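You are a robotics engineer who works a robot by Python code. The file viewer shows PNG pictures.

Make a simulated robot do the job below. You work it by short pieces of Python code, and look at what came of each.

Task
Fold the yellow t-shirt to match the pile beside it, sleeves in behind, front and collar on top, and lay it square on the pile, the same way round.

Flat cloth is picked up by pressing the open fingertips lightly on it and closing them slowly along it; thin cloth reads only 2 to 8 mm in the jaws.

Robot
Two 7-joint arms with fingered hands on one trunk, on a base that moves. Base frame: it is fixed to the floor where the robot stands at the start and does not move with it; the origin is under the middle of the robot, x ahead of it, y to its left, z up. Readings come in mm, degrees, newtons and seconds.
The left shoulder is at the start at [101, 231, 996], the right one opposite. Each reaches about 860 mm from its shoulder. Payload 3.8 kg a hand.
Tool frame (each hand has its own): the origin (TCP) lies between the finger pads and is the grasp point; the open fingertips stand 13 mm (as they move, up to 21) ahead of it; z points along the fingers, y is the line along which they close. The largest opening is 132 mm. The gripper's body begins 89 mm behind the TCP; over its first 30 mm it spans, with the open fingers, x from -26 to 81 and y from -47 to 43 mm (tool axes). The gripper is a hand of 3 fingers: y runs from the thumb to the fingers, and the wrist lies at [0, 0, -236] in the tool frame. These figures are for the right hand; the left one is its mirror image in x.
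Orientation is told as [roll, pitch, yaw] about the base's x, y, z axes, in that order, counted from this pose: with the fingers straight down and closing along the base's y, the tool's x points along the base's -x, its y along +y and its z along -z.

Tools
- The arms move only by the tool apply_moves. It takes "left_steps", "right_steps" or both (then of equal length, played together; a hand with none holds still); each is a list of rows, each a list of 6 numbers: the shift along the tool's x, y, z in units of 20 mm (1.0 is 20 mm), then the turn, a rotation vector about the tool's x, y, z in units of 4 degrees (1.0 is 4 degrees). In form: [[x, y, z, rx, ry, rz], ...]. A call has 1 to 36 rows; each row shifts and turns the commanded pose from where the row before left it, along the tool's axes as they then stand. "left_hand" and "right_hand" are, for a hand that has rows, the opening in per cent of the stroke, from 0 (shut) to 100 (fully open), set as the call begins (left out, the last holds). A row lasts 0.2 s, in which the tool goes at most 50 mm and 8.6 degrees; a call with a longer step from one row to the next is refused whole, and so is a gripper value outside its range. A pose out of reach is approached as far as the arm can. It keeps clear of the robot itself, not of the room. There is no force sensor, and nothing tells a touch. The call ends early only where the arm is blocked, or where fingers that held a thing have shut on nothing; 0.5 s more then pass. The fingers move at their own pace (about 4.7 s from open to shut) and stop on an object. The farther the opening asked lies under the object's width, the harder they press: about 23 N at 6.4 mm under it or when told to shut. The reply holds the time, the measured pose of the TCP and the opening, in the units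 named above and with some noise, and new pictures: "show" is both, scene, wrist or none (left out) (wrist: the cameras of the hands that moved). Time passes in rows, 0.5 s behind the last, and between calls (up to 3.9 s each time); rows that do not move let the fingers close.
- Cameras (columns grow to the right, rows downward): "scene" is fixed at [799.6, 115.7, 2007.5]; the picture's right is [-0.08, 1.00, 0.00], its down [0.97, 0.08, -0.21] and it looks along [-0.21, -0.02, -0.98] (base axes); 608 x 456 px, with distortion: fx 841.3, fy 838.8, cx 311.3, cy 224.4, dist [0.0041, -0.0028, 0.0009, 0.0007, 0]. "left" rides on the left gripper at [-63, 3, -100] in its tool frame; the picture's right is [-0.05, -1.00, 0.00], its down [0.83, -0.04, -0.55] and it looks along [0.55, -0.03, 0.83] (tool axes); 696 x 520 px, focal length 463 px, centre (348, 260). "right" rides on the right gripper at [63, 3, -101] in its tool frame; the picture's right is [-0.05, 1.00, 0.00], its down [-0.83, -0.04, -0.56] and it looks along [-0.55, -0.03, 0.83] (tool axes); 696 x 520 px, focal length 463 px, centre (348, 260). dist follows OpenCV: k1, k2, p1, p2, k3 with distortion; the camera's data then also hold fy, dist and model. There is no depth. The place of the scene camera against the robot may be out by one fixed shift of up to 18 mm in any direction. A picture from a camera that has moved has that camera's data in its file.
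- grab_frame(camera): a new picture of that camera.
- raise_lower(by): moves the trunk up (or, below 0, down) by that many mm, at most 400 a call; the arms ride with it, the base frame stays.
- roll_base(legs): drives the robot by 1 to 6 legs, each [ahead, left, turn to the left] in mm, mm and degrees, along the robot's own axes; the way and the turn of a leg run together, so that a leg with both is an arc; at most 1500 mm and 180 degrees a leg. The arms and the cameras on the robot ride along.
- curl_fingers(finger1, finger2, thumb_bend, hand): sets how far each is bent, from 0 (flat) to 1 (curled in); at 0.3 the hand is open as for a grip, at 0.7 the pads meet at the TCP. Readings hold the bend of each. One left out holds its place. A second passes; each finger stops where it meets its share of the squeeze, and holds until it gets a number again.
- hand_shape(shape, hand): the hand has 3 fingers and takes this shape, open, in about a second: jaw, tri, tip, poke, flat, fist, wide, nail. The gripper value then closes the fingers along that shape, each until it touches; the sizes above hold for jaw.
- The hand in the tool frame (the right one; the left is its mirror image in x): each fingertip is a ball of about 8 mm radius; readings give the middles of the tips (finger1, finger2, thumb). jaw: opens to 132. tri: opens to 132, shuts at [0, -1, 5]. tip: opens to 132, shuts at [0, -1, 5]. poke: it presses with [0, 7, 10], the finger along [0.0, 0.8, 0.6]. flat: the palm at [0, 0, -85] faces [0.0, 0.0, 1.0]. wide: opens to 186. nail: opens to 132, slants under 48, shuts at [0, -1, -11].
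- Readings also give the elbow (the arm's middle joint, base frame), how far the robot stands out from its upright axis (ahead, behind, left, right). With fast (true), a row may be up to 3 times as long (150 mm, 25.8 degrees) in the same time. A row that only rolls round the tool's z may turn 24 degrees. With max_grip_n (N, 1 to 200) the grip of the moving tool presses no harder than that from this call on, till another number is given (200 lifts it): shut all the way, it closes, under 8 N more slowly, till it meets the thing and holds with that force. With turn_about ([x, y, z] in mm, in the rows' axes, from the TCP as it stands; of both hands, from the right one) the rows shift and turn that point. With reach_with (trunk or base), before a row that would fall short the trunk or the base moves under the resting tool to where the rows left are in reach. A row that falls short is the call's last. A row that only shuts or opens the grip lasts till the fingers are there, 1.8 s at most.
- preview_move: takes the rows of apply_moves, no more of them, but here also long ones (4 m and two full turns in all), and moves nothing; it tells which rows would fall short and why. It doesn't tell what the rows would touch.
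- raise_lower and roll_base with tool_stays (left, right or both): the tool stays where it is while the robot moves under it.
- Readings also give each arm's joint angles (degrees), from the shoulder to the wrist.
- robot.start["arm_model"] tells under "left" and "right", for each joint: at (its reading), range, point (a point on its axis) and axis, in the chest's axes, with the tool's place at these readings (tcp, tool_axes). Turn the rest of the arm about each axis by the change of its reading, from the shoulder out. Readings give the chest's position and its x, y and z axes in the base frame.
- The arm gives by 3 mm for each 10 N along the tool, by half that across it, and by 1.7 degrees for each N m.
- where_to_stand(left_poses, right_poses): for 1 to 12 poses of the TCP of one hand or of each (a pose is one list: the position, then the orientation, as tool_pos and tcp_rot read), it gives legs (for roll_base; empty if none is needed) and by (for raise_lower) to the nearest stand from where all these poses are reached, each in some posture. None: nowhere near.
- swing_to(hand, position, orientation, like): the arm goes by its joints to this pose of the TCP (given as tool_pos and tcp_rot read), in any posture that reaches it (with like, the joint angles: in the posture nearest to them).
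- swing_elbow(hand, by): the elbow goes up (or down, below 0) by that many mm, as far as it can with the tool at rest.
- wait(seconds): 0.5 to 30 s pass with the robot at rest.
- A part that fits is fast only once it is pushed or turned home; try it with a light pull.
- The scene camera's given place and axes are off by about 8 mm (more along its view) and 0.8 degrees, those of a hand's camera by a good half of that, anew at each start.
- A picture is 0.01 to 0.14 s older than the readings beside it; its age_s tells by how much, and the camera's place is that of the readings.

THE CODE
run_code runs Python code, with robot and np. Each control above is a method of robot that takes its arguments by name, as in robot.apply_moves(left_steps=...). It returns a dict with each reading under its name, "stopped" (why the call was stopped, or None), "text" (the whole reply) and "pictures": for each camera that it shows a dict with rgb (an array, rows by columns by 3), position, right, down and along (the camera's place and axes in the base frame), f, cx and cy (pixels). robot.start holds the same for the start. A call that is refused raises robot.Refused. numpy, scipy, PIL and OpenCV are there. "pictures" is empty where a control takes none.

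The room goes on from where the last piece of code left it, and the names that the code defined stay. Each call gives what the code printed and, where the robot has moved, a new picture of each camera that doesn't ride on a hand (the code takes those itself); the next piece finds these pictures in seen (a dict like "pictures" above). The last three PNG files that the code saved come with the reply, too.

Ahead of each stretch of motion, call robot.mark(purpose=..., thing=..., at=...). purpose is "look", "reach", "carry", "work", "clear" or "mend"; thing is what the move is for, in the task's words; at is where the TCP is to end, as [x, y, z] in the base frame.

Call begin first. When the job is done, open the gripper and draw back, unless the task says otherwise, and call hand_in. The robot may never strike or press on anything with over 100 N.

Request:
begin()

```text
The code runs in /workdir/runs/start0.
clock: 0.0
left_tool_pos: [431.6, 272.4, 1064.9]
left_tcp_rot: [0.2, -0.2, -0.1]
left_gripper_width: 131.9
left_shape: jaw
left_bend: [0.3, 0.3, 0.3]
left_fingertips: [[-11.7, 73.7, 5.8], [12.6, 73.7, 4.3], [0.1, -74.9, 3.9]]
left_joint angles: [166.2, 85.8, -90.4, 98.2, -54.8, 115.3, -37.4]
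left_elbow: [254.1, 465.8, 1159.1]
right_tool_pos: [422.4, -112.0, 1064.1]
right_tcp_rot: [-0.3, -0.1, 0.3]
right_gripper_width: 131.9
right_shape: jaw
right_bend: [0.3, 0.3, 0.3]
right_fingertips: [[11.8, 73.8, 4.9], [-11.9, 73.9, 4.9], [0.0, -74.9, 4.2]]
right_joint angles: [161.4, 64.2, -80.4, 96.2, 129.6, -108.5, -16.9]
right_elbow: [321.0, -369.1, 1188.9]
trunk travel left (down, up): [-274.0, 207.0]
robot x, y, heading: [2.4, 2.9, -0.1]
stands out: [520.0, 290.0, 540.0, 440.0]
chest position: [59.2, -0.0, 977.9]
chest axes: [[0.8291, 0.0, -0.5591], [0.0, 1.0, 0.0], [0.5591, 0.0, 0.8291]]
at 0 s; pictures: scene
```

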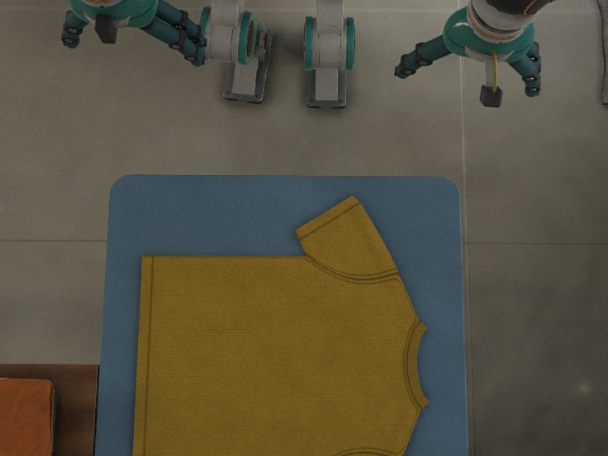

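```python
import pprint
from PIL import Image
for k,v in robot.start.items():
    if k not in('pictures',): print(k, v)
for c in ['scene','left','right']:
    r=robot.grab_frame(camera=c)
    p=r['pictures'][c]
    print(c,{k:v for k,v in p.items() if k!='rgb'})
    im=Image.fromarray(p['rgb']); im=im.resize((im.width*2,im.height*2),Image.LANCZOS) if c=='scene' else im
    im.save(c+'0.png')
```

```text
stopped None
text clock: 0.0
left_tool_pos: [431.6, 272.4, 1064.9]
left_tcp_rot: [0.2, -0.2, -0.1]
left_gripper_width: 131.9
left_shape: jaw
left_bend: [0.3, 0.3, 0.3]
left_fingertips: [[-11.7, 73.7, 5.8], [12.6, 73.7, 4.3], [0.1, -74.9, 3.9]]
left_joint angles: [166.2, 85.8, -90.4, 98.2, -54.8, 115.3, -37.4]
left_elbow: [254.1, 465.8, 1159.1]
right_tool_pos: [422.4, -112.0, 1064.1]
right_tcp_rot: [-0.3, -0.1, 0.3]
right_gripper_width: 131.9
right_shape: jaw
right_bend: [0.3, 0.3, 0.3]
right_fingertips: [[11.8, 73.8, 4.9], [-11.9, 73.9, 4.9], [0.0, -74.9, 4.2]]
right_joint angles: [161.4, 64.2, -80.4, 96.2, 129.6, -108.5, -16.9]
right_elbow: [321.0, -369.1, 1188.9]
trunk travel left (down, up): [-274.0, 207.0]
robot x, y, heading: [2.4, 2.9, -0.1]
stands out: [520.0, 290.0, 540.0, 440.0]
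chest position: [59.2, -0.0, 977.9]
chest axes: [[0.8291, 0.0, -0.5591], [0.0, 1.0, 0.0], [0.5591, 0.0, 0.8291]]
clock 0.0
left_tool_pos [431.6, 272.4, 1064.9]
left_tcp_rot [0.2, -0.2, -0.1]
left_gripper_width 131.9
left_shape jaw
left_bend [0.3, 0.3, 0.3]
left_fingertips [[-11.7, 73.7, 5.8], [12.6, 73.7, 4.3], [0.1, -74.9, 3.9]]
left_joint angles [166.2, 85.8, -90.4, 98.2, -54.8, 115.3, -37.4]
left_elbow [254.1, 465.8, 1159.1]
right_tool_pos [422.4, -112.0, 1064.1]
right_tcp_rot [-0.3, -0.1, 0.3]
right_gripper_width 131.9
right_shape jaw
right_bend [0.3, 0.3, 0.3]
right_fingertips [[11.8, 73.8, 4.9], [-11.9, 73.9, 4.9], [0.0, -74.9, 4.2]]
right_joint angles [161.4, 64.2, -80.4, 96.2, 129.6, -108.5, -16.9]
right_elbow [321.0, -369.1, 1188.9]
trunk travel left (down, up) [-274.0, 207.0]
robot x, y, heading [2.4, 2.9, -0.1]
stands out [520.0, 290.0, 540.0, 440.0]
chest position [59.2, -0.0, 977.9]
chest axes [[0.8291, 0.0, -0.5591], [0.0, 1.0, 0.0], [0.5591, 0.0, 0.8291]]
arm_model {'left': {'at': [166.17, 85.77, -90.41, 98.23, -54.76, 115.26, -37.4], 'range': [[-66.0, 170.0], [-23.0, 147.0], [-147.0, 147.0], [2.0, 144.0], [-164.0, 164.0], [-115.0, 115.0], [-172.0, 172.0]], 'point': [[20.0, 173.9, 0.0], [24.9, 231.0, 38.4], [33.3, 306.9, 97.8], [59.8, 465.8, 258.6], [83.8, 417.4, 342.5], [127.2, 271.4, 475.7], [158.1, 271.6, 430.2]], 'axis': [[0.0, -0.9553, -0.2955], [-0.971, -0.0706, 0.2283], [-0.0873, -0.7845, -0.6139], [0.9694, 0.075, -0.2337], [-0.2146, 0.7215, -0.6583], [0.6567, 0.6055, 0.4496], [-0.5623, -0.0042, 0.8269]], 'slides': [False, False, False, False, False, False, False], 'tcp': [260.1, 272.4, 280.3], 'tool_axes': [[-0.827, 0.0023, -0.5623], [-0.0004, 1.0, 0.0048], [0.5623, 0.0042, -0.8269]]}, 'right': {'at': [161.37, 64.2, -80.45, 96.21, 129.55, -108.51,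 -16.9], 'range': [[-66.0, 170.0], [-23.0, 147.0], [-147.0, 147.0], [2.0, 144.0], [-164.0, 164.0], [-115.0, 115.0], [-172.0, 172.0]], 'point': [[20.0, -173.9, 0.0], [26.5, -231.2, 38.0], [47.6, -280.3, 118.6], [98.9, -369.5, 321.6], [110.3, -295.0, 386.9], [120.2, -110.9, 470.3], [151.0, -111.1, 424.7]], 'axis': [[0.0, -0.9553, 0.2955], [0.9476, -0.0944, -0.3052], [0.2179, -0.5079, 0.8334], [-0.9732, -0.049, 0.2245], [0.0492, 0.9099, 0.4119], [0.7928, -0.2864, 0.538], [0.5604, -0.0044, -0.8282]], 'slides': [False, False, False, False, False, False, False], 'tcp': [252.7, -111.9, 274.5], 'tool_axes': [[-0.8282, -0.0044, -0.5604], [-0.0012, 1.0, -0.0062], [0.5604, -0.0044, -0.8282]]}}
scene {'position': array([ 799.6,  115.7, 2007.5]), 'right': array([-0.0846,  0.9964,  0.    ]), 'down': array([ 0.9732,  0.0826, -0.2145]), 'along': array([-0.2137, -0.0181, -0.9767]), 'f': 841.3, 'cx': 311.3, 'cy': 224.4, 'fy': 838.8, 'dist': array([ 0.0041, -0.0028,  0.0009,  0.0007,  0.    ]), 'model': 'radial', 'age_s': 0.051}
left {'position': array([ 493.6,  275. , 1165.5]), 'right': array([ 0.0474, -0.9989, -0.0038]), 'down': array([-0.8338, -0.0417,  0.5505]), 'along': array([-0.55  , -0.023 , -0.8349]), 'f': 463.3, 'cx': 348.0, 'cy': 260.0, 'age_s': 0.049}
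right {'position': array([ 360.6, -108. , 1164.9]), 'right': array([ 0.0496,  0.9988, -0.0043]), 'down': array([ 0.8289, -0.0388,  0.5581]), 'along': array([ 0.5573, -0.0312, -0.8297]), 'f': 463.3, 'cx': 348.0, 'cy': 260.0, 'age_s': 0.042}
at 0 s; pictures: scene0.png, left0.png, right0.png
```

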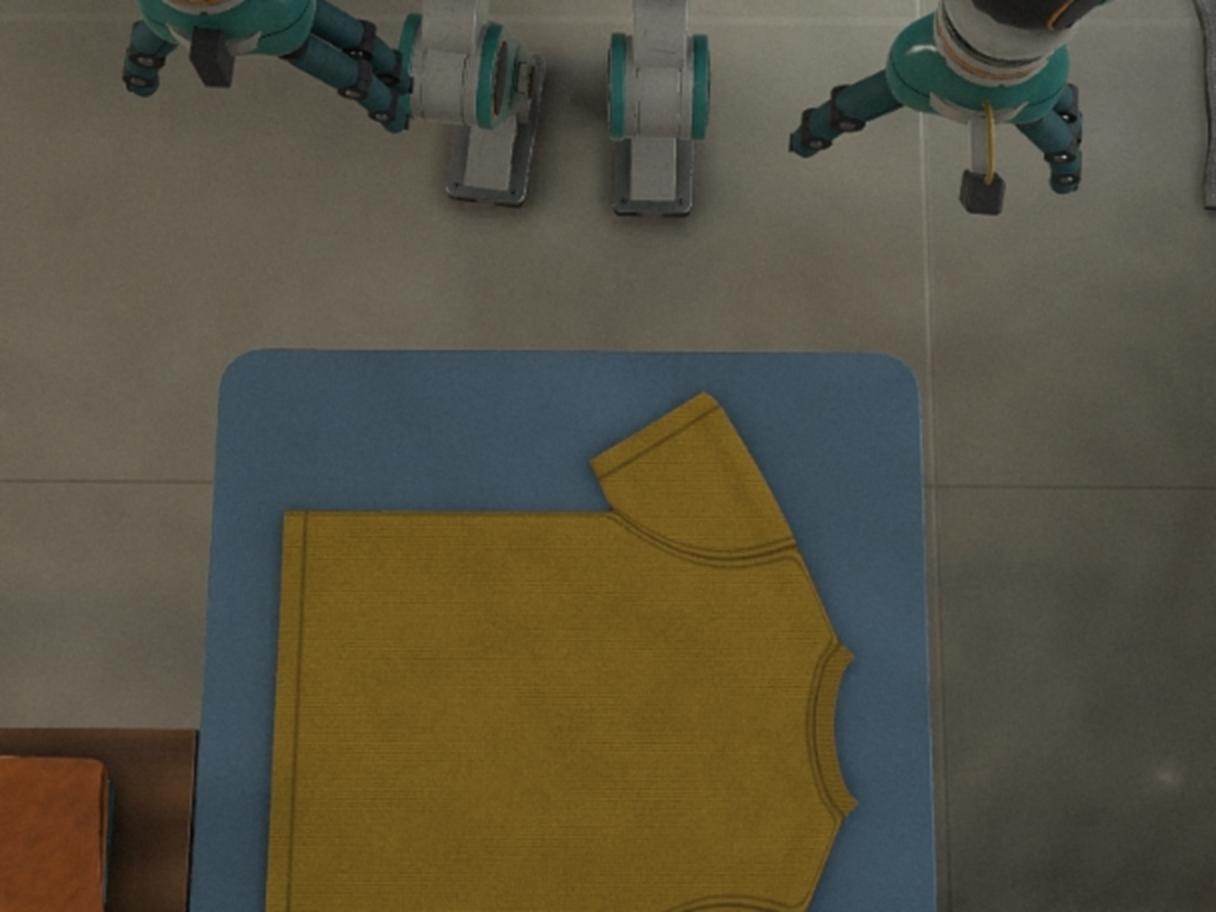

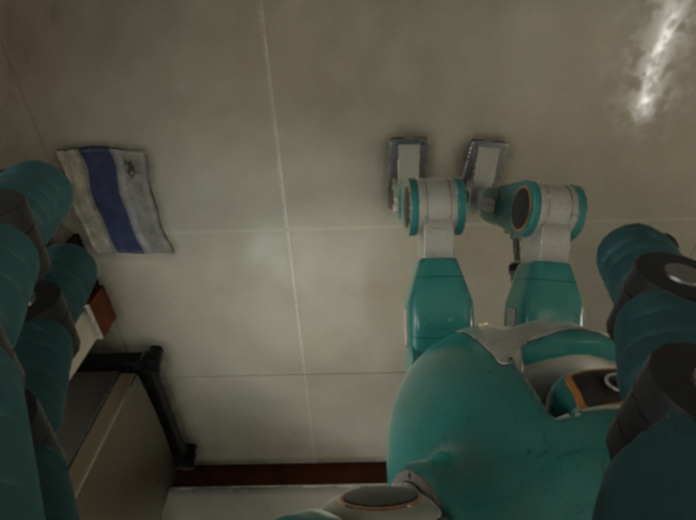

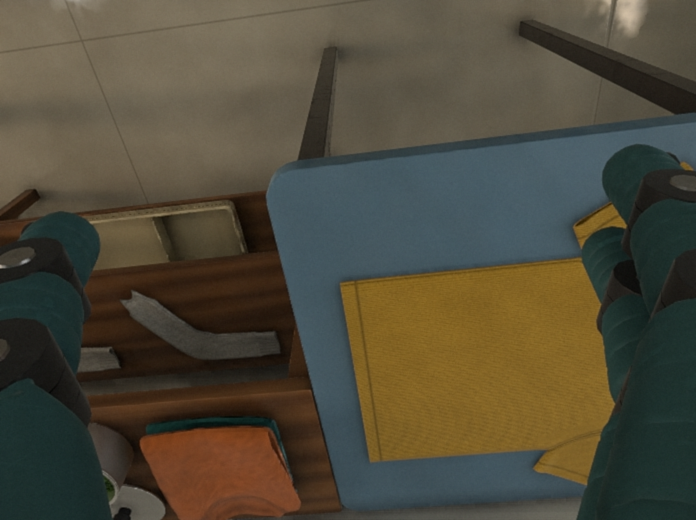

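```python
import cv2
P0={c:robot.grab_frame(camera=c)['pictures'][c] for c in ['scene','left','right']}
def ray(p,u,v):
    if 'dist' in p:
        K=np.array([[p['f'],0,p['cx']],[0,p['fy'],p['cy']],[0,0,1]])
        x,y=cv2.undistortPoints(np.array([[[u,v]]],float),K,np.array(p['dist'],float))[0,0]
    else:
        x,y=(u-p['cx'])/p['f'],(v-p['cy'])/p['f']
    d=x*np.array(p['right'])+y*np.array(p['down'])+np.array(p['along'])
    return np.array(p['position'],float),d/np.linalg.norm(d)
def onz(p,u,v,z):
    o,d=ray(p,u,v); return o+d*(z-o[2])/d[2]
def tri(*obs):
    A=np.zeros((3,3));b=np.zeros(3);R=[]
    for p,u,v in obs:
        o,d=ray(p,u,v);M=np.eye(3)-np.outer(d,d);A+=M;b+=M@o;R.append((o,M))
    X=np.linalg.solve(A,b)
    return X.round(1),[round(float(np.linalg.norm(M@(X-o))),1) for o,M in R]
def proj(p,X):
    d=np.array(X,float)-np.array(p['position']);z=d@p['along']
    return p['cx']+p['f']*(d@p['right'])/z, p['cy']+p.get('fy',p['f'])*(d@p['down'])/z
def crop(p,box,s,name,gain=1.0):
    a=np.clip(p['rgb'].astype(float)*gain,0,255).astype(np.uint8)
    im=Image.fromarray(a).crop(box); im=im.resize((int(im.width*s),int(im.height*s)),Image.BICUBIC); im.save(name)
S=P0['scene'];Rr=P0['right']
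print('hem near',tri((S,142,256),(Rr,340.5,282.5)))
print('sleeve',tri((S,295,230.5),(Rr,573,225)))
print('pile corner',tri((S,52,381),(Rr,270,428)))
print('shelf corner',tri((S,98,365),(Rr,310,388)))
crop(Rr,(80,340,400,520),4,'a.png',1.6)
crop(Rr,(300,150,696,520),3,'b.png',1.6)
crop(S,(0,330,200,456),5,'c.png',1.6)
```

```text
hem near (array([ 608.1, -134.5,  834.7]), [6.4, 6.4])
sleeve (array([555.7,  68.6, 833.1]), [3.6, 3.6])
pile corner (array([ 792.9, -226.5,  848.9]), [10.3, 10.3])
shelf corner (array([ 764.9, -178.8,  818. ]), [7.1, 7.1])
at 0 s; pictures: a.png, b.png, c.png
```

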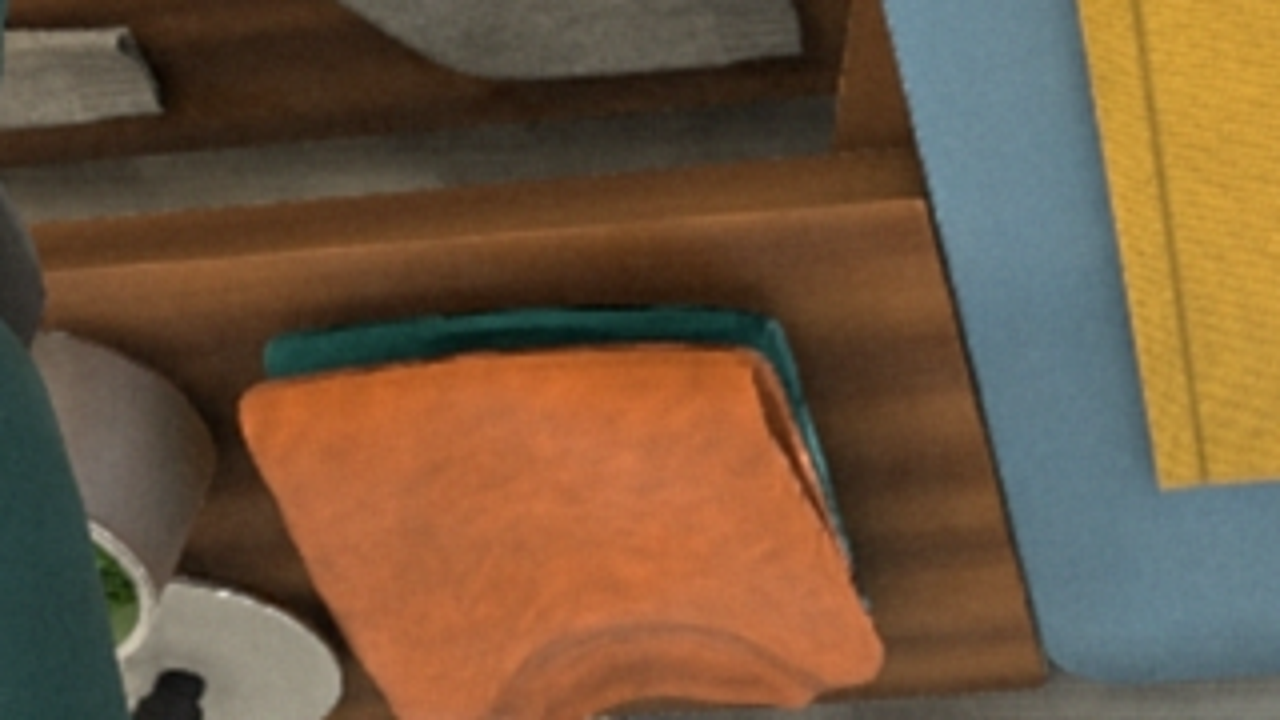

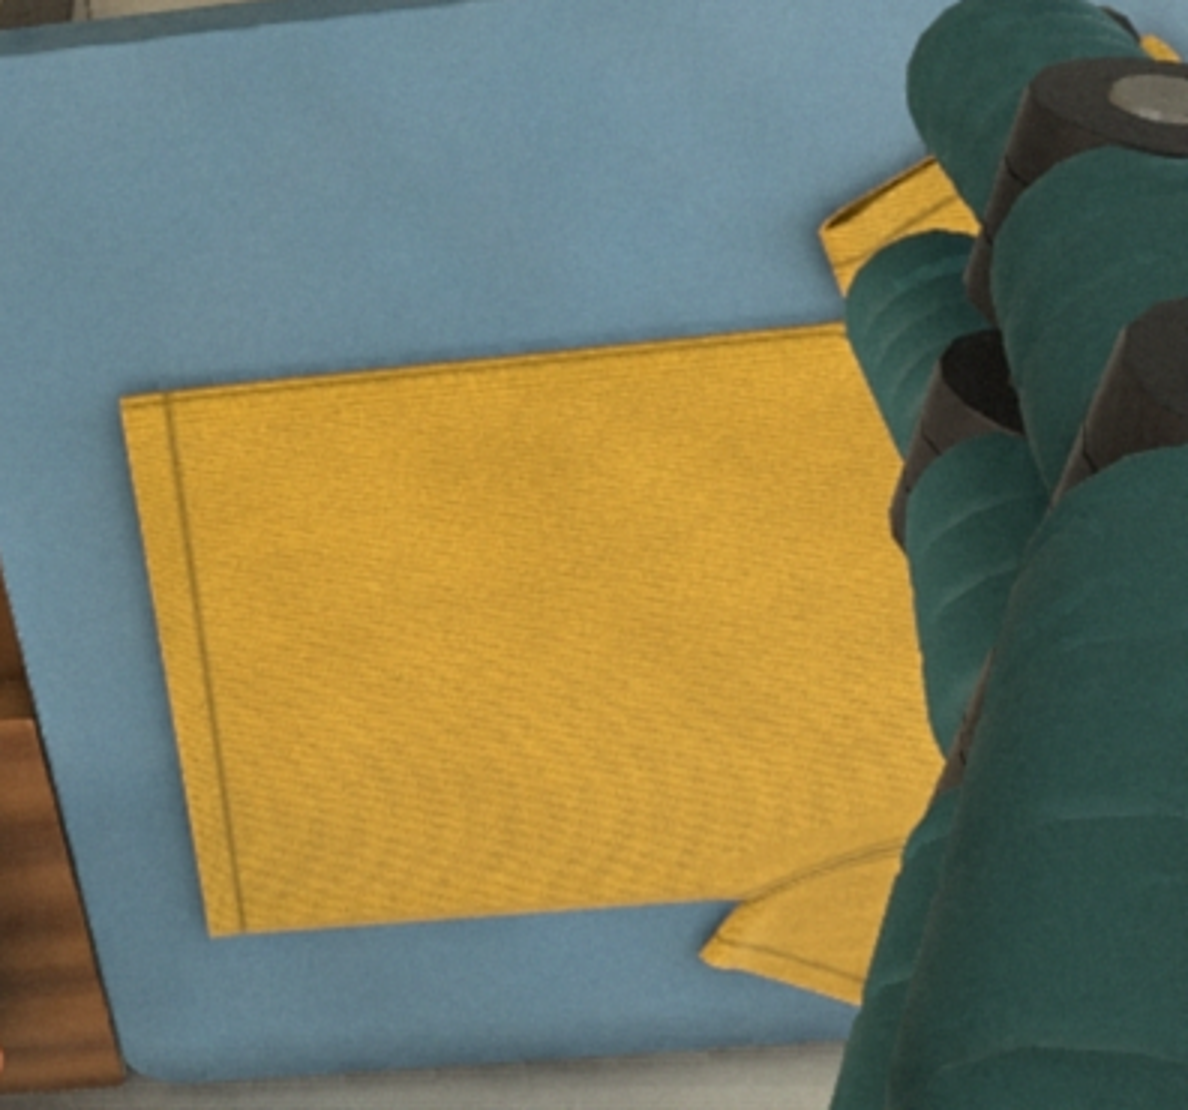

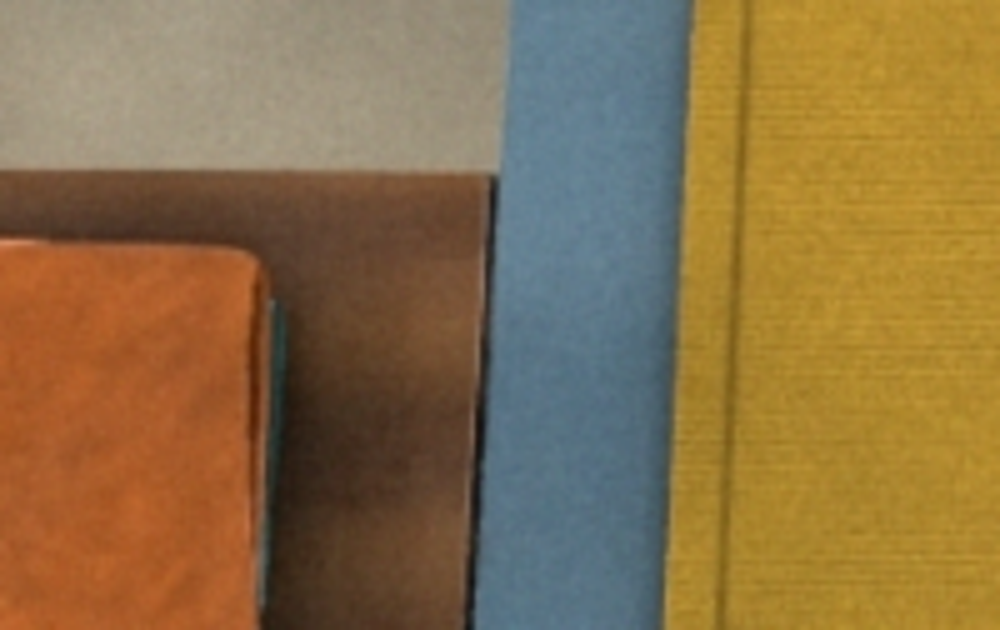

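```python
for z in (820,835):
  print('z',z)
  for n,(u,v) in dict(hemN=(142,256),pitN=(305,256),slvN1=(295,230.5),slvN2=(353,196),shN=(398,272),neckN=(427,328),neckF=(429,402),collarmid=(418,365),shF=(404,455),tabNR=(110,175),tabNL=(461,177),hemlow=(133,455),tabLlow=(468,455),tabRlow=(95,455),shelf=(98,365),shelf2=(0,364)).items():
    print('S',n,onz(S,u,v,z).round())
  for n,(u,v) in dict(hemN=(340.5,282.5),hemF=(370,462),pitF=(548,450),slvF1=(533,468),slvN1=(573,225),tabFR=(342,511),tabNR=(266,170),shelf=(310,390),shelf2=(92,407)).items():
    print('R',n,onz(Rr,u,v,z).round())
for z in (850,865):
  for n,(u,v) in dict(pNR=(140,439),pNL=(271,427),pFL=(302,508),pR=(179,519),neck=(284,516),neckfront=(243,496)).items():
    print('R',z,n,onz(Rr,u,v,z).round())
def plan(p,z,x0,x1,y0,y1,s=1.0,gain=1.5,grid=100):
    # picture: up=+x, right=-y
    xs=np.arange(x1,x0,-1/s);ys=np.arange(y1,y0,-1/s)
    Y,X=np.meshgrid(ys,xs)
    D=np.stack([X,Y,np.full_like(X,z)],-1)-np.array(p['position'])
    zz=D@p['along'];a=(D@p['right'])/zz;b=(D@p['down'])/zz
    if 'dist' in p:
        k1,k2,p1,p2,k3=p['dist'];r2=a*a+b*b;f=1+k1*r2+k2*r2*r2
        a,b=a*f+2*p1*a*b+p2*(r2+2*a*a),b*f+p1*(r2+2*b*b)+2*p2*a*b
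    u=p['cx']+p['f']*a;v=p['cy']+p.get('fy',p['f'])*b
    u[zz<=0]=-10
    im=cv2.remap(p['rgb'],u.astype(np.float32),v.astype(np.float32),cv2.INTER_CUBIC)
    im=np.clip(im*float(gain),0,255).astype(np.uint8)
    if grid:
      ov=im.copy()
      for x in range(int(np.ceil(x0/grid)*grid),int(x1),grid):
        r=int((x1-x)*s);cv2.line(ov,(0,r),(im.shape[1],r),(255,255,255),1);cv2.putText(im,str(x),(2,r-2),0,0.45,(255,255,255),1);cv2.putText(ov,str(x),(2,r-2),0,0.45,(255,255,255),1)
      for y in range(int(np.ceil(y0/grid)*grid),int(y1),grid):
        c=int((y1-y)*s);cv2.line(ov,(c,0),(c,im.shape[0]),(255,255,255),1);cv2.putText(im,str(y),(c+2,12),0,0.45,(255,255,255),1);cv2.putText(ov,str(y),(c+2,12),0,0.45,(255,255,255),1)
      im=cv2.addWeighted(im,0.7,ov,0.3,0)
    return im
def save(im,n): Image.fromarray(im).save(n)
save(plan(S,830,400,1150,-600,400,1.1),'a.png')
save(plan(Rr,830,400,1150,-600,400,1.1),'b.png')
crop(S,(370,290,470,440),6,'c.png',1.8)
```

```text
z 820
S hemN [ 607. -144.  820.]
S pitN [587.  89. 820.]
S slvN1 [551.  71. 820.]
S slvN2 [492. 151. 820.]
S shN [599. 223. 820.]
S neckN [675. 268. 820.]
S neckF [777. 277. 820.]
S collarmid [728. 259. 820.]
S shF [850. 247. 820.]
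S tabNR [ 491. -206.  820.]
S tabNL [450. 306. 820.]
S hemlow [ 882. -121.  820.]
S tabLlow [843. 333. 820.]
S tabRlow [ 886. -173.  820.]
S shelf [ 765. -186.  820.]
S shelf2 [ 775. -322.  820.]
R hemN [ 617. -129.  820.]
R hemF [ 902. -108.  820.]
R pitF [886. 112. 820.]
R slvF1 [924. 100. 820.]
R slvN1 [565.  72. 820.]
R tabFR [1018. -151.  820.]
R tabNR [ 503. -182.  820.]
R shelf [ 763. -172.  820.]
R shelf2 [ 781. -424.  820.]
z 835
S hemN [ 609. -141.  835.]
S pitN [590.  89. 835.]
S slvN1 [554.  72. 835.]
S slvN2 [496. 150. 835.]
S shN [601. 221. 835.]
S neckN [677. 267. 835.]
S neckF [777. 275. 835.]
S collarmid [728. 257. 835.]
S shF [850. 245. 835.]
S tabNR [ 495. -202.  835.]
S tabNL [455. 303. 835.]
S hemlow [ 881. -118.  835.]
S tabLlow [842. 331. 835.]
S tabRlow [ 885. -169.  835.]
S shelf [ 766. -182.  835.]
S shelf2 [ 776. -316.  835.]
R hemN [ 606. -128.  835.]
R hemF [ 879. -108.  835.]
R pitF [863. 102. 835.]
R slvF1 [900.  91. 835.]
R slvN1 [556.  64. 835.]
R tabFR [ 990. -149.  835.]
R tabNR [ 497. -179.  835.]
R shelf [ 746. -169.  835.]
R shelf2 [ 763. -410.  835.]
R 850 pNR [ 801. -362.  850.]
R 850 pNL [ 786. -214.  850.]
R 850 pFL [ 952. -198.  850.]
R 850 pR [ 972. -363.  850.]
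R 850 neck [ 970. -223.  850.]
R 850 neckfront [ 921. -268.  850.]
R 865 pNR [ 780. -350.  865.]
R 865 pNL [ 766. -209.  865.]
R 865 pFL [ 924. -193.  865.]
R 865 pR [ 943. -350.  865.]
R 865 neck [ 941. -218.  865.]
R 865 neckfront [ 894. -261.  865.]
at 0 s; pictures: a.png, b.png, c.png
```

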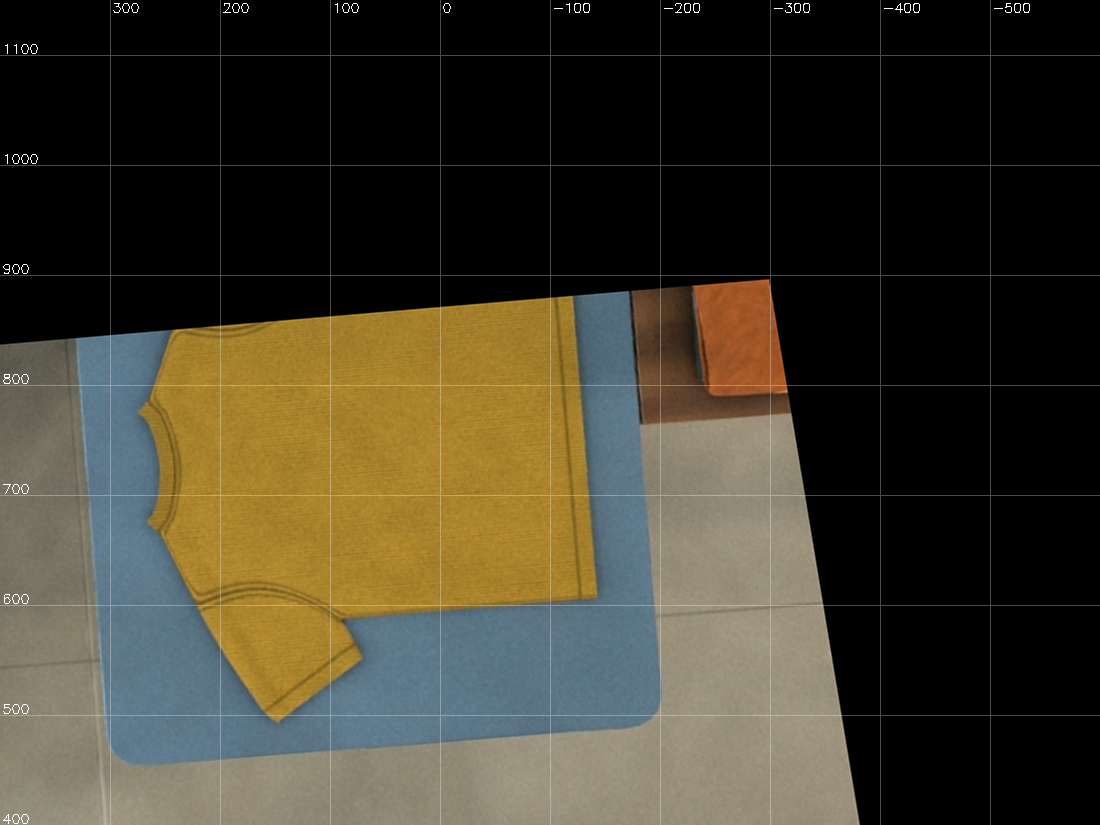

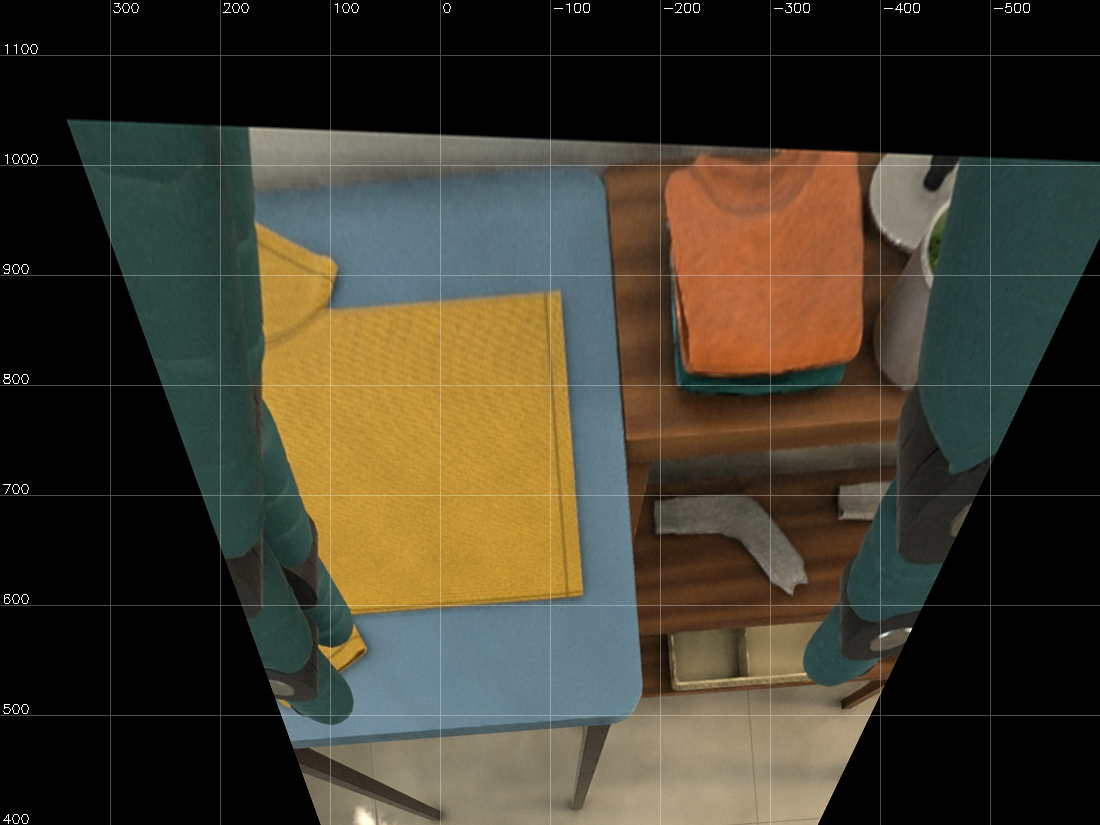

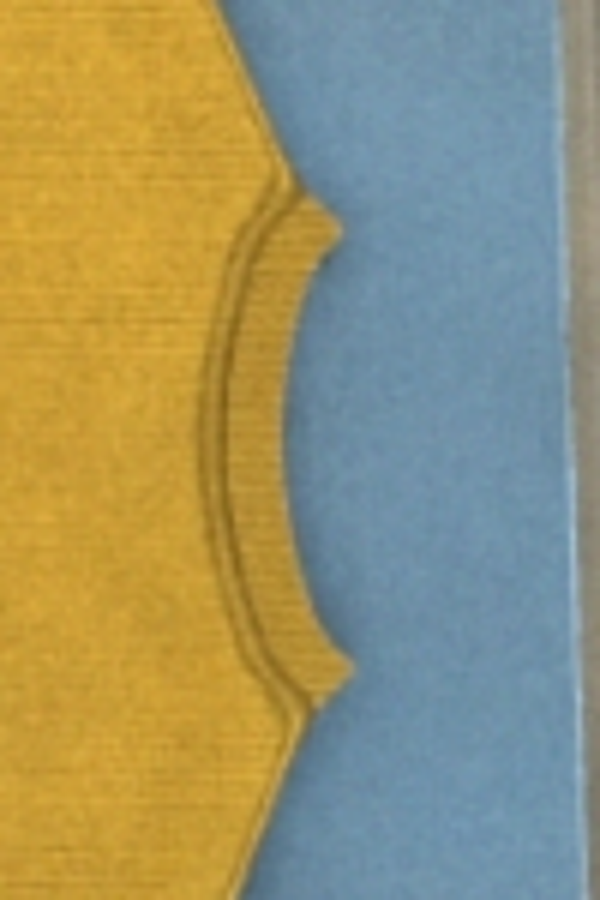

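```python
from scipy.spatial.transform import Rotation as Rot
R0=np.diag([-1.,1,-1])
def RM(rpy): return Rot.from_euler('xyz',rpy,degrees=True).as_matrix()@R0
def RPY(R): return Rot.from_matrix(R@R0.T).as_euler('xyz',degrees=True)
st=robot.start
def avg(c,n=8):
    ps=[robot.grab_frame(camera=c)['pictures'][c] for i in range(n)]
    p=dict(ps[0]);p['rgb']=np.mean([q['rgb'] for q in ps],0).round().astype(np.uint8)
    for k in('position','right','down','along'): p[k]=np.mean([q[k] for q in ps],0)
    return p
S=avg('scene');Rr=avg('right');Ll=avg('left')
im=cv2.resize(np.clip(S['rgb']*2.0,0,255).astype(np.uint8),None,fx=3,fy=3,interpolation=cv2.INTER_CUBIC)
for h in('left','right'):
    R=RM(st[h+'_tcp_rot']);t=np.array(st[h+'_tool_pos'])
    for f in st[h+'_fingertips']:
        u,v=proj(S,t+R@np.array(f));print(h,round(u,1),round(v,1))
        cv2.circle(im,(int(u*3+1),int(v*3+1)),21,(255,0,0),1)
save(im[:400],'a.png')
a=plan(S,0,-200,1000,-900,900,0.5,gain=1.6,grid=200);b=plan(Rr,0,-200,1000,-900,900,0.5,grid=200);c=plan(Ll,0,-200,1000,-900,900,0.5,grid=200)
save(np.vstack([a,b]),'b.png');save(c,'c.png')
print(robot.grab_frame(camera='scene')['text'][:200])
```

```text
left 530.2 120.0
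left 531.2 100.3
left 405.9 100.1
right 211.2 68.5
right 209.2 87.0
right 86.9 68.0
taken
at 0 s; pictures: a.png, b.png, c.png
```

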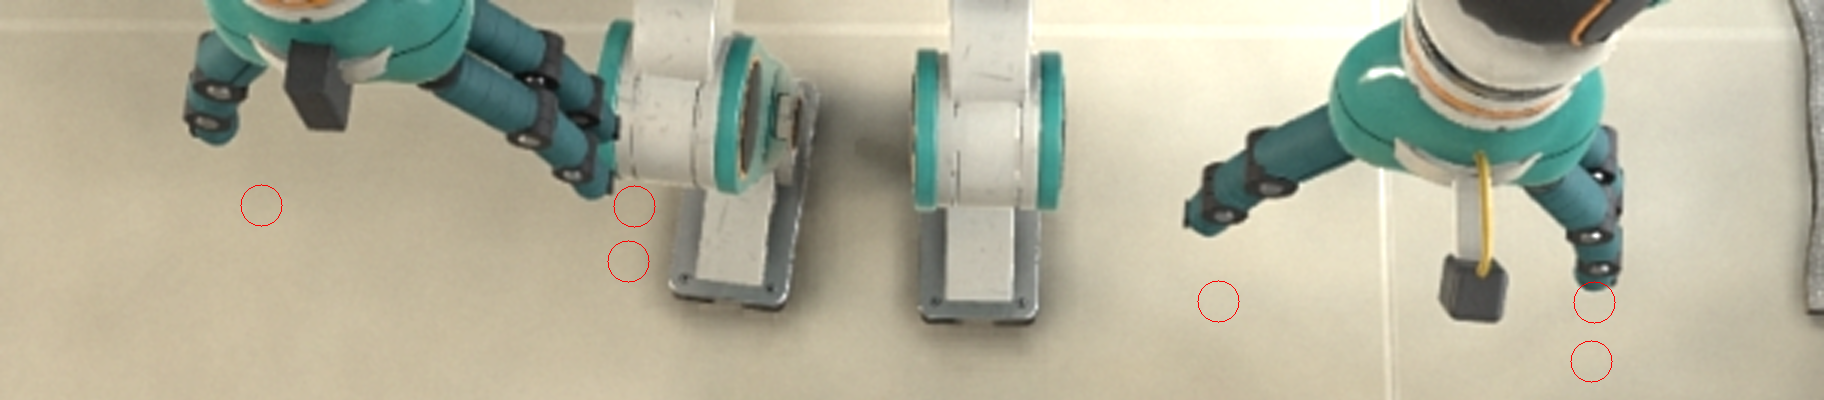

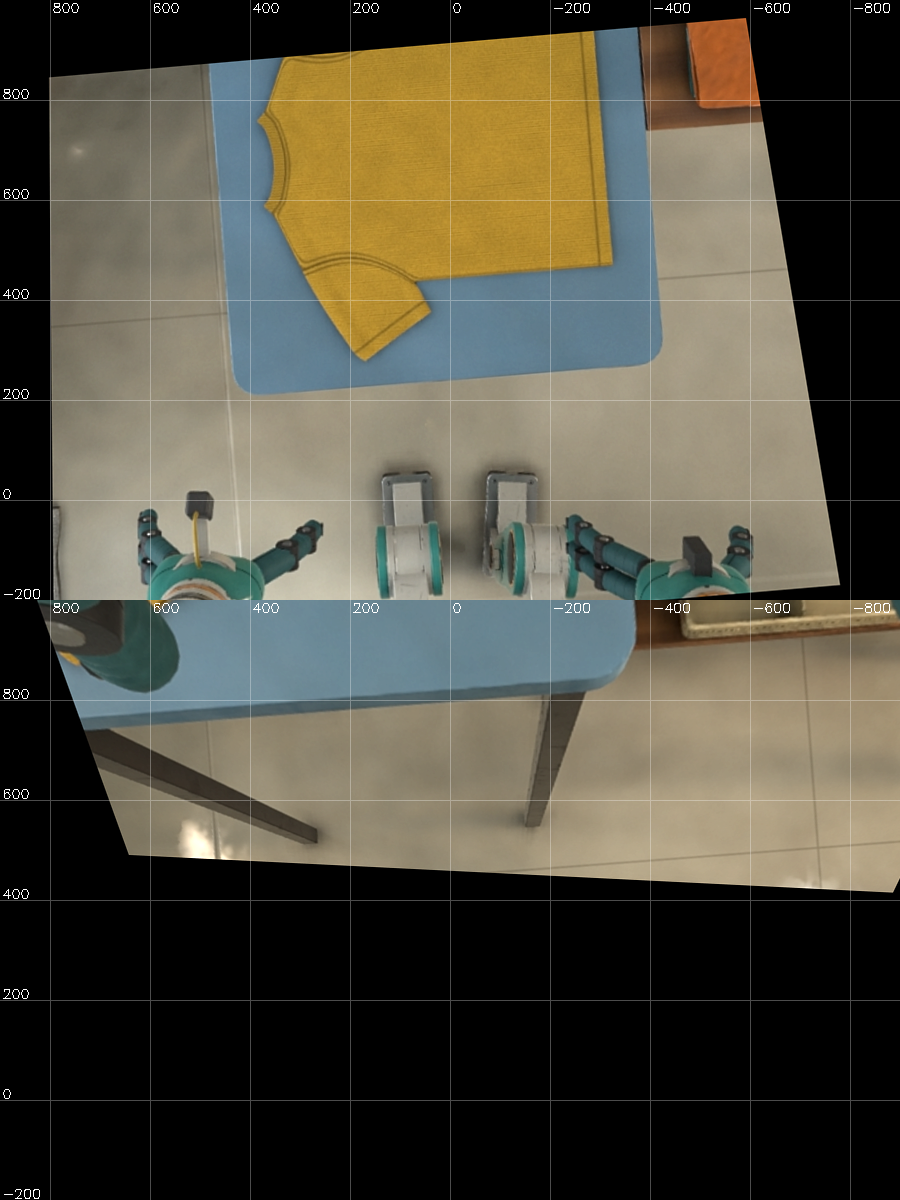

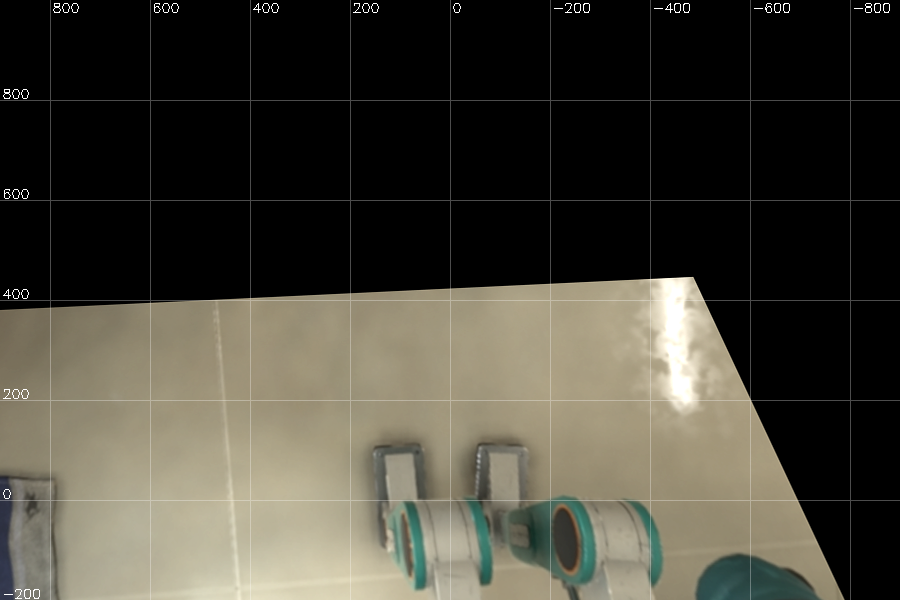

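```python
def gcrop(p,c,r=20,s=8,gain=1.8):
    u,v=c;u0,v0=int(round(u))-r,int(round(v))-r
    pad=np.pad(p['rgb'],((r+5,r+5),(r+5,r+5),(0,0)))
    a=pad[v0+r+5:v0+3*r+6,u0+r+5:u0+3*r+6]
    a=cv2.resize(np.clip(a*float(gain),0,255).astype(np.uint8),None,fx=s,fy=s,interpolation=cv2.INTER_CUBIC)
    x,y=int((u-u0+.5)*s),int((v-v0+.5)*s)
    cv2.drawMarker(a,(x,y),(255,0,0),cv2.MARKER_CROSS,14,1)
    cv2.putText(a,'%.1f,%.1f'%(u,v),(3,14),0,0.5,(255,255,255),1)
    return a
def sheet(items,name,cols=5,**k):
    t=[gcrop(p,c,**k) for p,c in items]
    while len(t)%cols: t.append(np.zeros_like(t[0]))
    save(np.vstack([np.hstack(t[i:i+cols]) for i in range(0,len(t),cols)]),name)
sheet([(S,(142,256)),(S,(295,230.5)),(S,(98,365)),(S,(459,11)),(S,(464,243)),
       (Rr,(340.5,282.5)),(Rr,(573,225)),(Rr,(310,390)),(Ll,(288,229)),(Rr,(80,40)),
       (S,(402,73)),(S,(532.3,92)),(S,(198,61)),(S,(71,43)),(S,(603,104)),
       (Rr,(370,462)),(Rr,(548,450)),(Rr,(533,468)),(S,(305,256)),(Ll,(145,150))],'a.png',r=16,s=8)
```

```text
at 0 s; pictures: a.png
```

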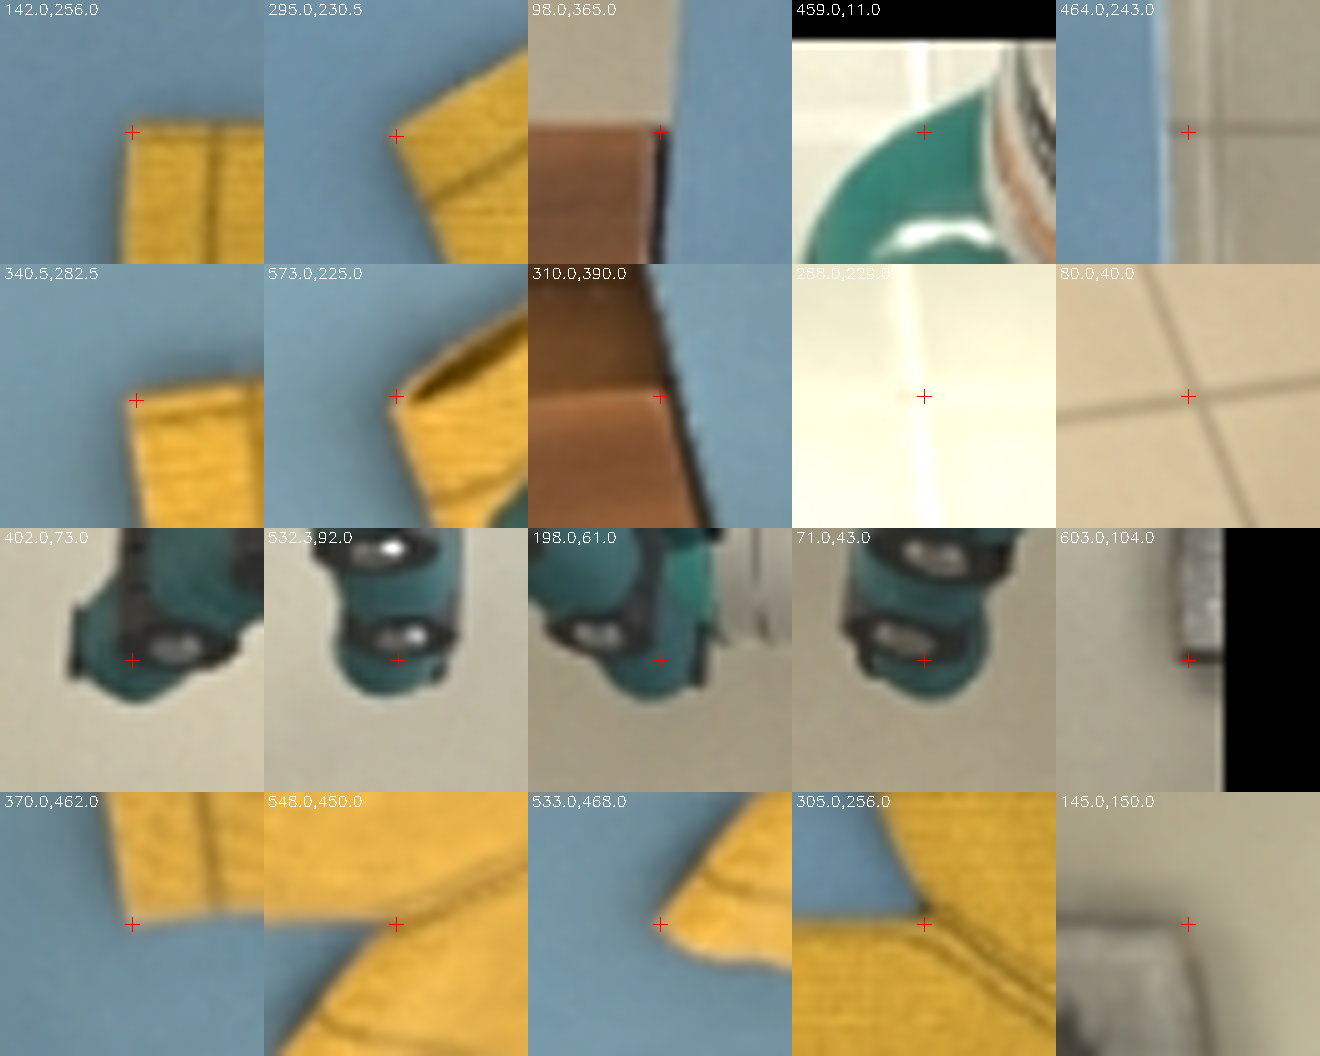

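```python
from scipy.optimize import least_squares
def adj(p,x):
    q=dict(p);Rm=Rot.from_rotvec(np.radians(x[3:6])).as_matrix()
    q['position']=np.array(p['position'])+x[:3]
    for k in('right','down','along'): q[k]=Rm@np.array(p[k])
    return q
def tipw(h,i,s=st): return np.array(s[h+'_tool_pos'])+RM(s[h+'_tcp_rot'])@np.array(s[h+'_fingertips'][i])
def res(x):
    s=adj(S,x[:6]);r=adj(Rr,x[6:12]);l=adj(Ll,x[12:18]);zt=x[18]
    e=list(x[:3]/11)+list(x[3:6]/0.8)+list(x[6:9]/3.5)+list(x[9:12]/0.4)+list(x[12:15]/3.5)+list(x[15:18]/0.4)
    for X,uv in [(tipw('left',2),(402.3,72)),(tipw('left',0),(530.5,90.5)),(tipw('right',1),(196.7,59.7)),(tipw('right',2),(72.2,41.7))]:
        e+=list((np.array(proj(s,X))-uv)/2.5)
    e+=list((onz(s,141.6,254.8,zt+3)-onz(r,339.3,282,zt+3))[:2]/1.5)
    e+=list((onz(s,294.7,229.5,zt+4)-onz(r,572,226,zt+4))[:2]/2)
    e+=list((onz(s,97.5,364,x[19])-onz(r,310,389,x[19]))[:2]/2)
    e+=list((onz(s,458.3,11,0)-onz(l,286.5,229,0))[:2]/6)
    e+=list((onz(s,602,104,3)-onz(l,144.5,150,3))[:2]/6)
    # floor line through S(467,242.7)-(0,240) holds R(81.7,40.5)
    a=onz(s,467,242.7,0);b=onz(s,0,240,0);c=onz(r,81.7,40.5,0);d=(b-a)/np.linalg.norm(b-a)
    e.append(np.cross(d,c-a)[2]/4)
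    # symmetry of the shirt
    nN=onz(s,427,328,zt+3);nF=onz(s,429,402,zt+3);hN=onz(r,339.3,282,zt+3);hF=onz(r,369.5,462,zt+3)
    ex=(hF-hN)/np.linalg.norm(hF-hN);e.append(((nN+nF)/2-(hN+hF)/2)@ex/3)
    return np.array(e)
x0=np.zeros(20);x0[18:]=790
o=least_squares(res,x0);print(o.x.round(2),o.fun.round(1));print(np.sqrt(np.diag(np.linalg.inv(o.jac.T@o.jac))).round(1))
SX=o.x[:6];ZT=o.x[18]
S1=adj(S,SX);R1=adj(Rr,o.x[6:12])
save(plan(S1,ZT,400,1150,-600,400,1.1),'a.png')
save(plan(R1,ZT,400,1150,-600,400,1.1),'b.png')
for n,(u,v) in dict(hemN=(141.6,254.8),pitN=(305,255),slvN1=(294.7,229.5),slvN2=(353,196),shN=(398,272),neckN=(427,328),neckF=(429,402),collarmid=(418,365),shF=(404,455),tabNR=(110,175),tabNL=(461,177),hemlow=(133,455),tabLlow=(468,455),tabRlow=(95,455)).items():
    print('S',n,onz(S1,u,v,ZT+3).round())
for n,(u,v) in dict(hemN=(339.3,282),hemF=(369.5,462),pitF=(548,450),slvF1=(533,468),tabFR=(342,511)).items():
    print('R',n,onz(R1,u,v,ZT+3).round())
print(tri((S1,51,381),(R1,270,428)))
```

```text
[ 6.3400e+00  2.8700e+00 -2.5540e+01  2.7000e-01 -9.4000e-01 -4.6000e-01
 -6.8000e-01 -3.1000e-01  7.6000e-01  2.0000e-02 -1.1000e-01 -5.0000e-02
  2.1000e-01 -1.0000e-01  2.0000e-02 -3.0000e-02 -5.0000e-02 -2.0000e-02
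  7.9910e+02  7.9959e+02] [ 0.6  0.3 -2.3  0.3 -1.2 -0.6 -0.2 -0.1  0.2  0.  -0.3 -0.1  0.1 -0.
  0.  -0.1 -0.1 -0.  -0.5 -0.  -0.7  0.4  0.9  0.   0.3 -0.3 -0.2 -0.3
 -0.   0.3 -0.   0.1 -0.1 -0.1  0.2  0.1 -0.1  0.2]
[5.7 6.3 5.4 0.3 0.3 0.3 2.9 2.7 3.3 0.3 0.3 0.3 3.4 3.4 3.4 0.3 0.3 0.4
 4.8 4.8]
S hemN [ 630. -132.  802.]
S pitN [613.  99. 802.]
S slvN1 [577.  81. 802.]
S slvN2 [521. 161. 802.]
S shN [627. 232. 802.]
S neckN [703. 277. 802.]
S neckF [804. 284. 802.]
S collarmid [755. 267. 802.]
S shF [877. 254. 802.]
S tabNR [ 517. -192.  802.]
S tabNL [481. 315. 802.]
S hemlow [ 905. -112.  802.]
S tabLlow [870. 340. 802.]
S tabRlow [ 909. -163.  802.]
R hemN [ 631. -132.  802.]
R hemF [ 933. -110.  802.]
R pitF [917. 124. 802.]
R slvF1 [957. 111. 802.]
R tabFR [1057. -154.  802.]
(array([ 815.1, -224.9,  831.8]), [2.2, 2.2])
at 0 s; pictures: a.png, b.png
```

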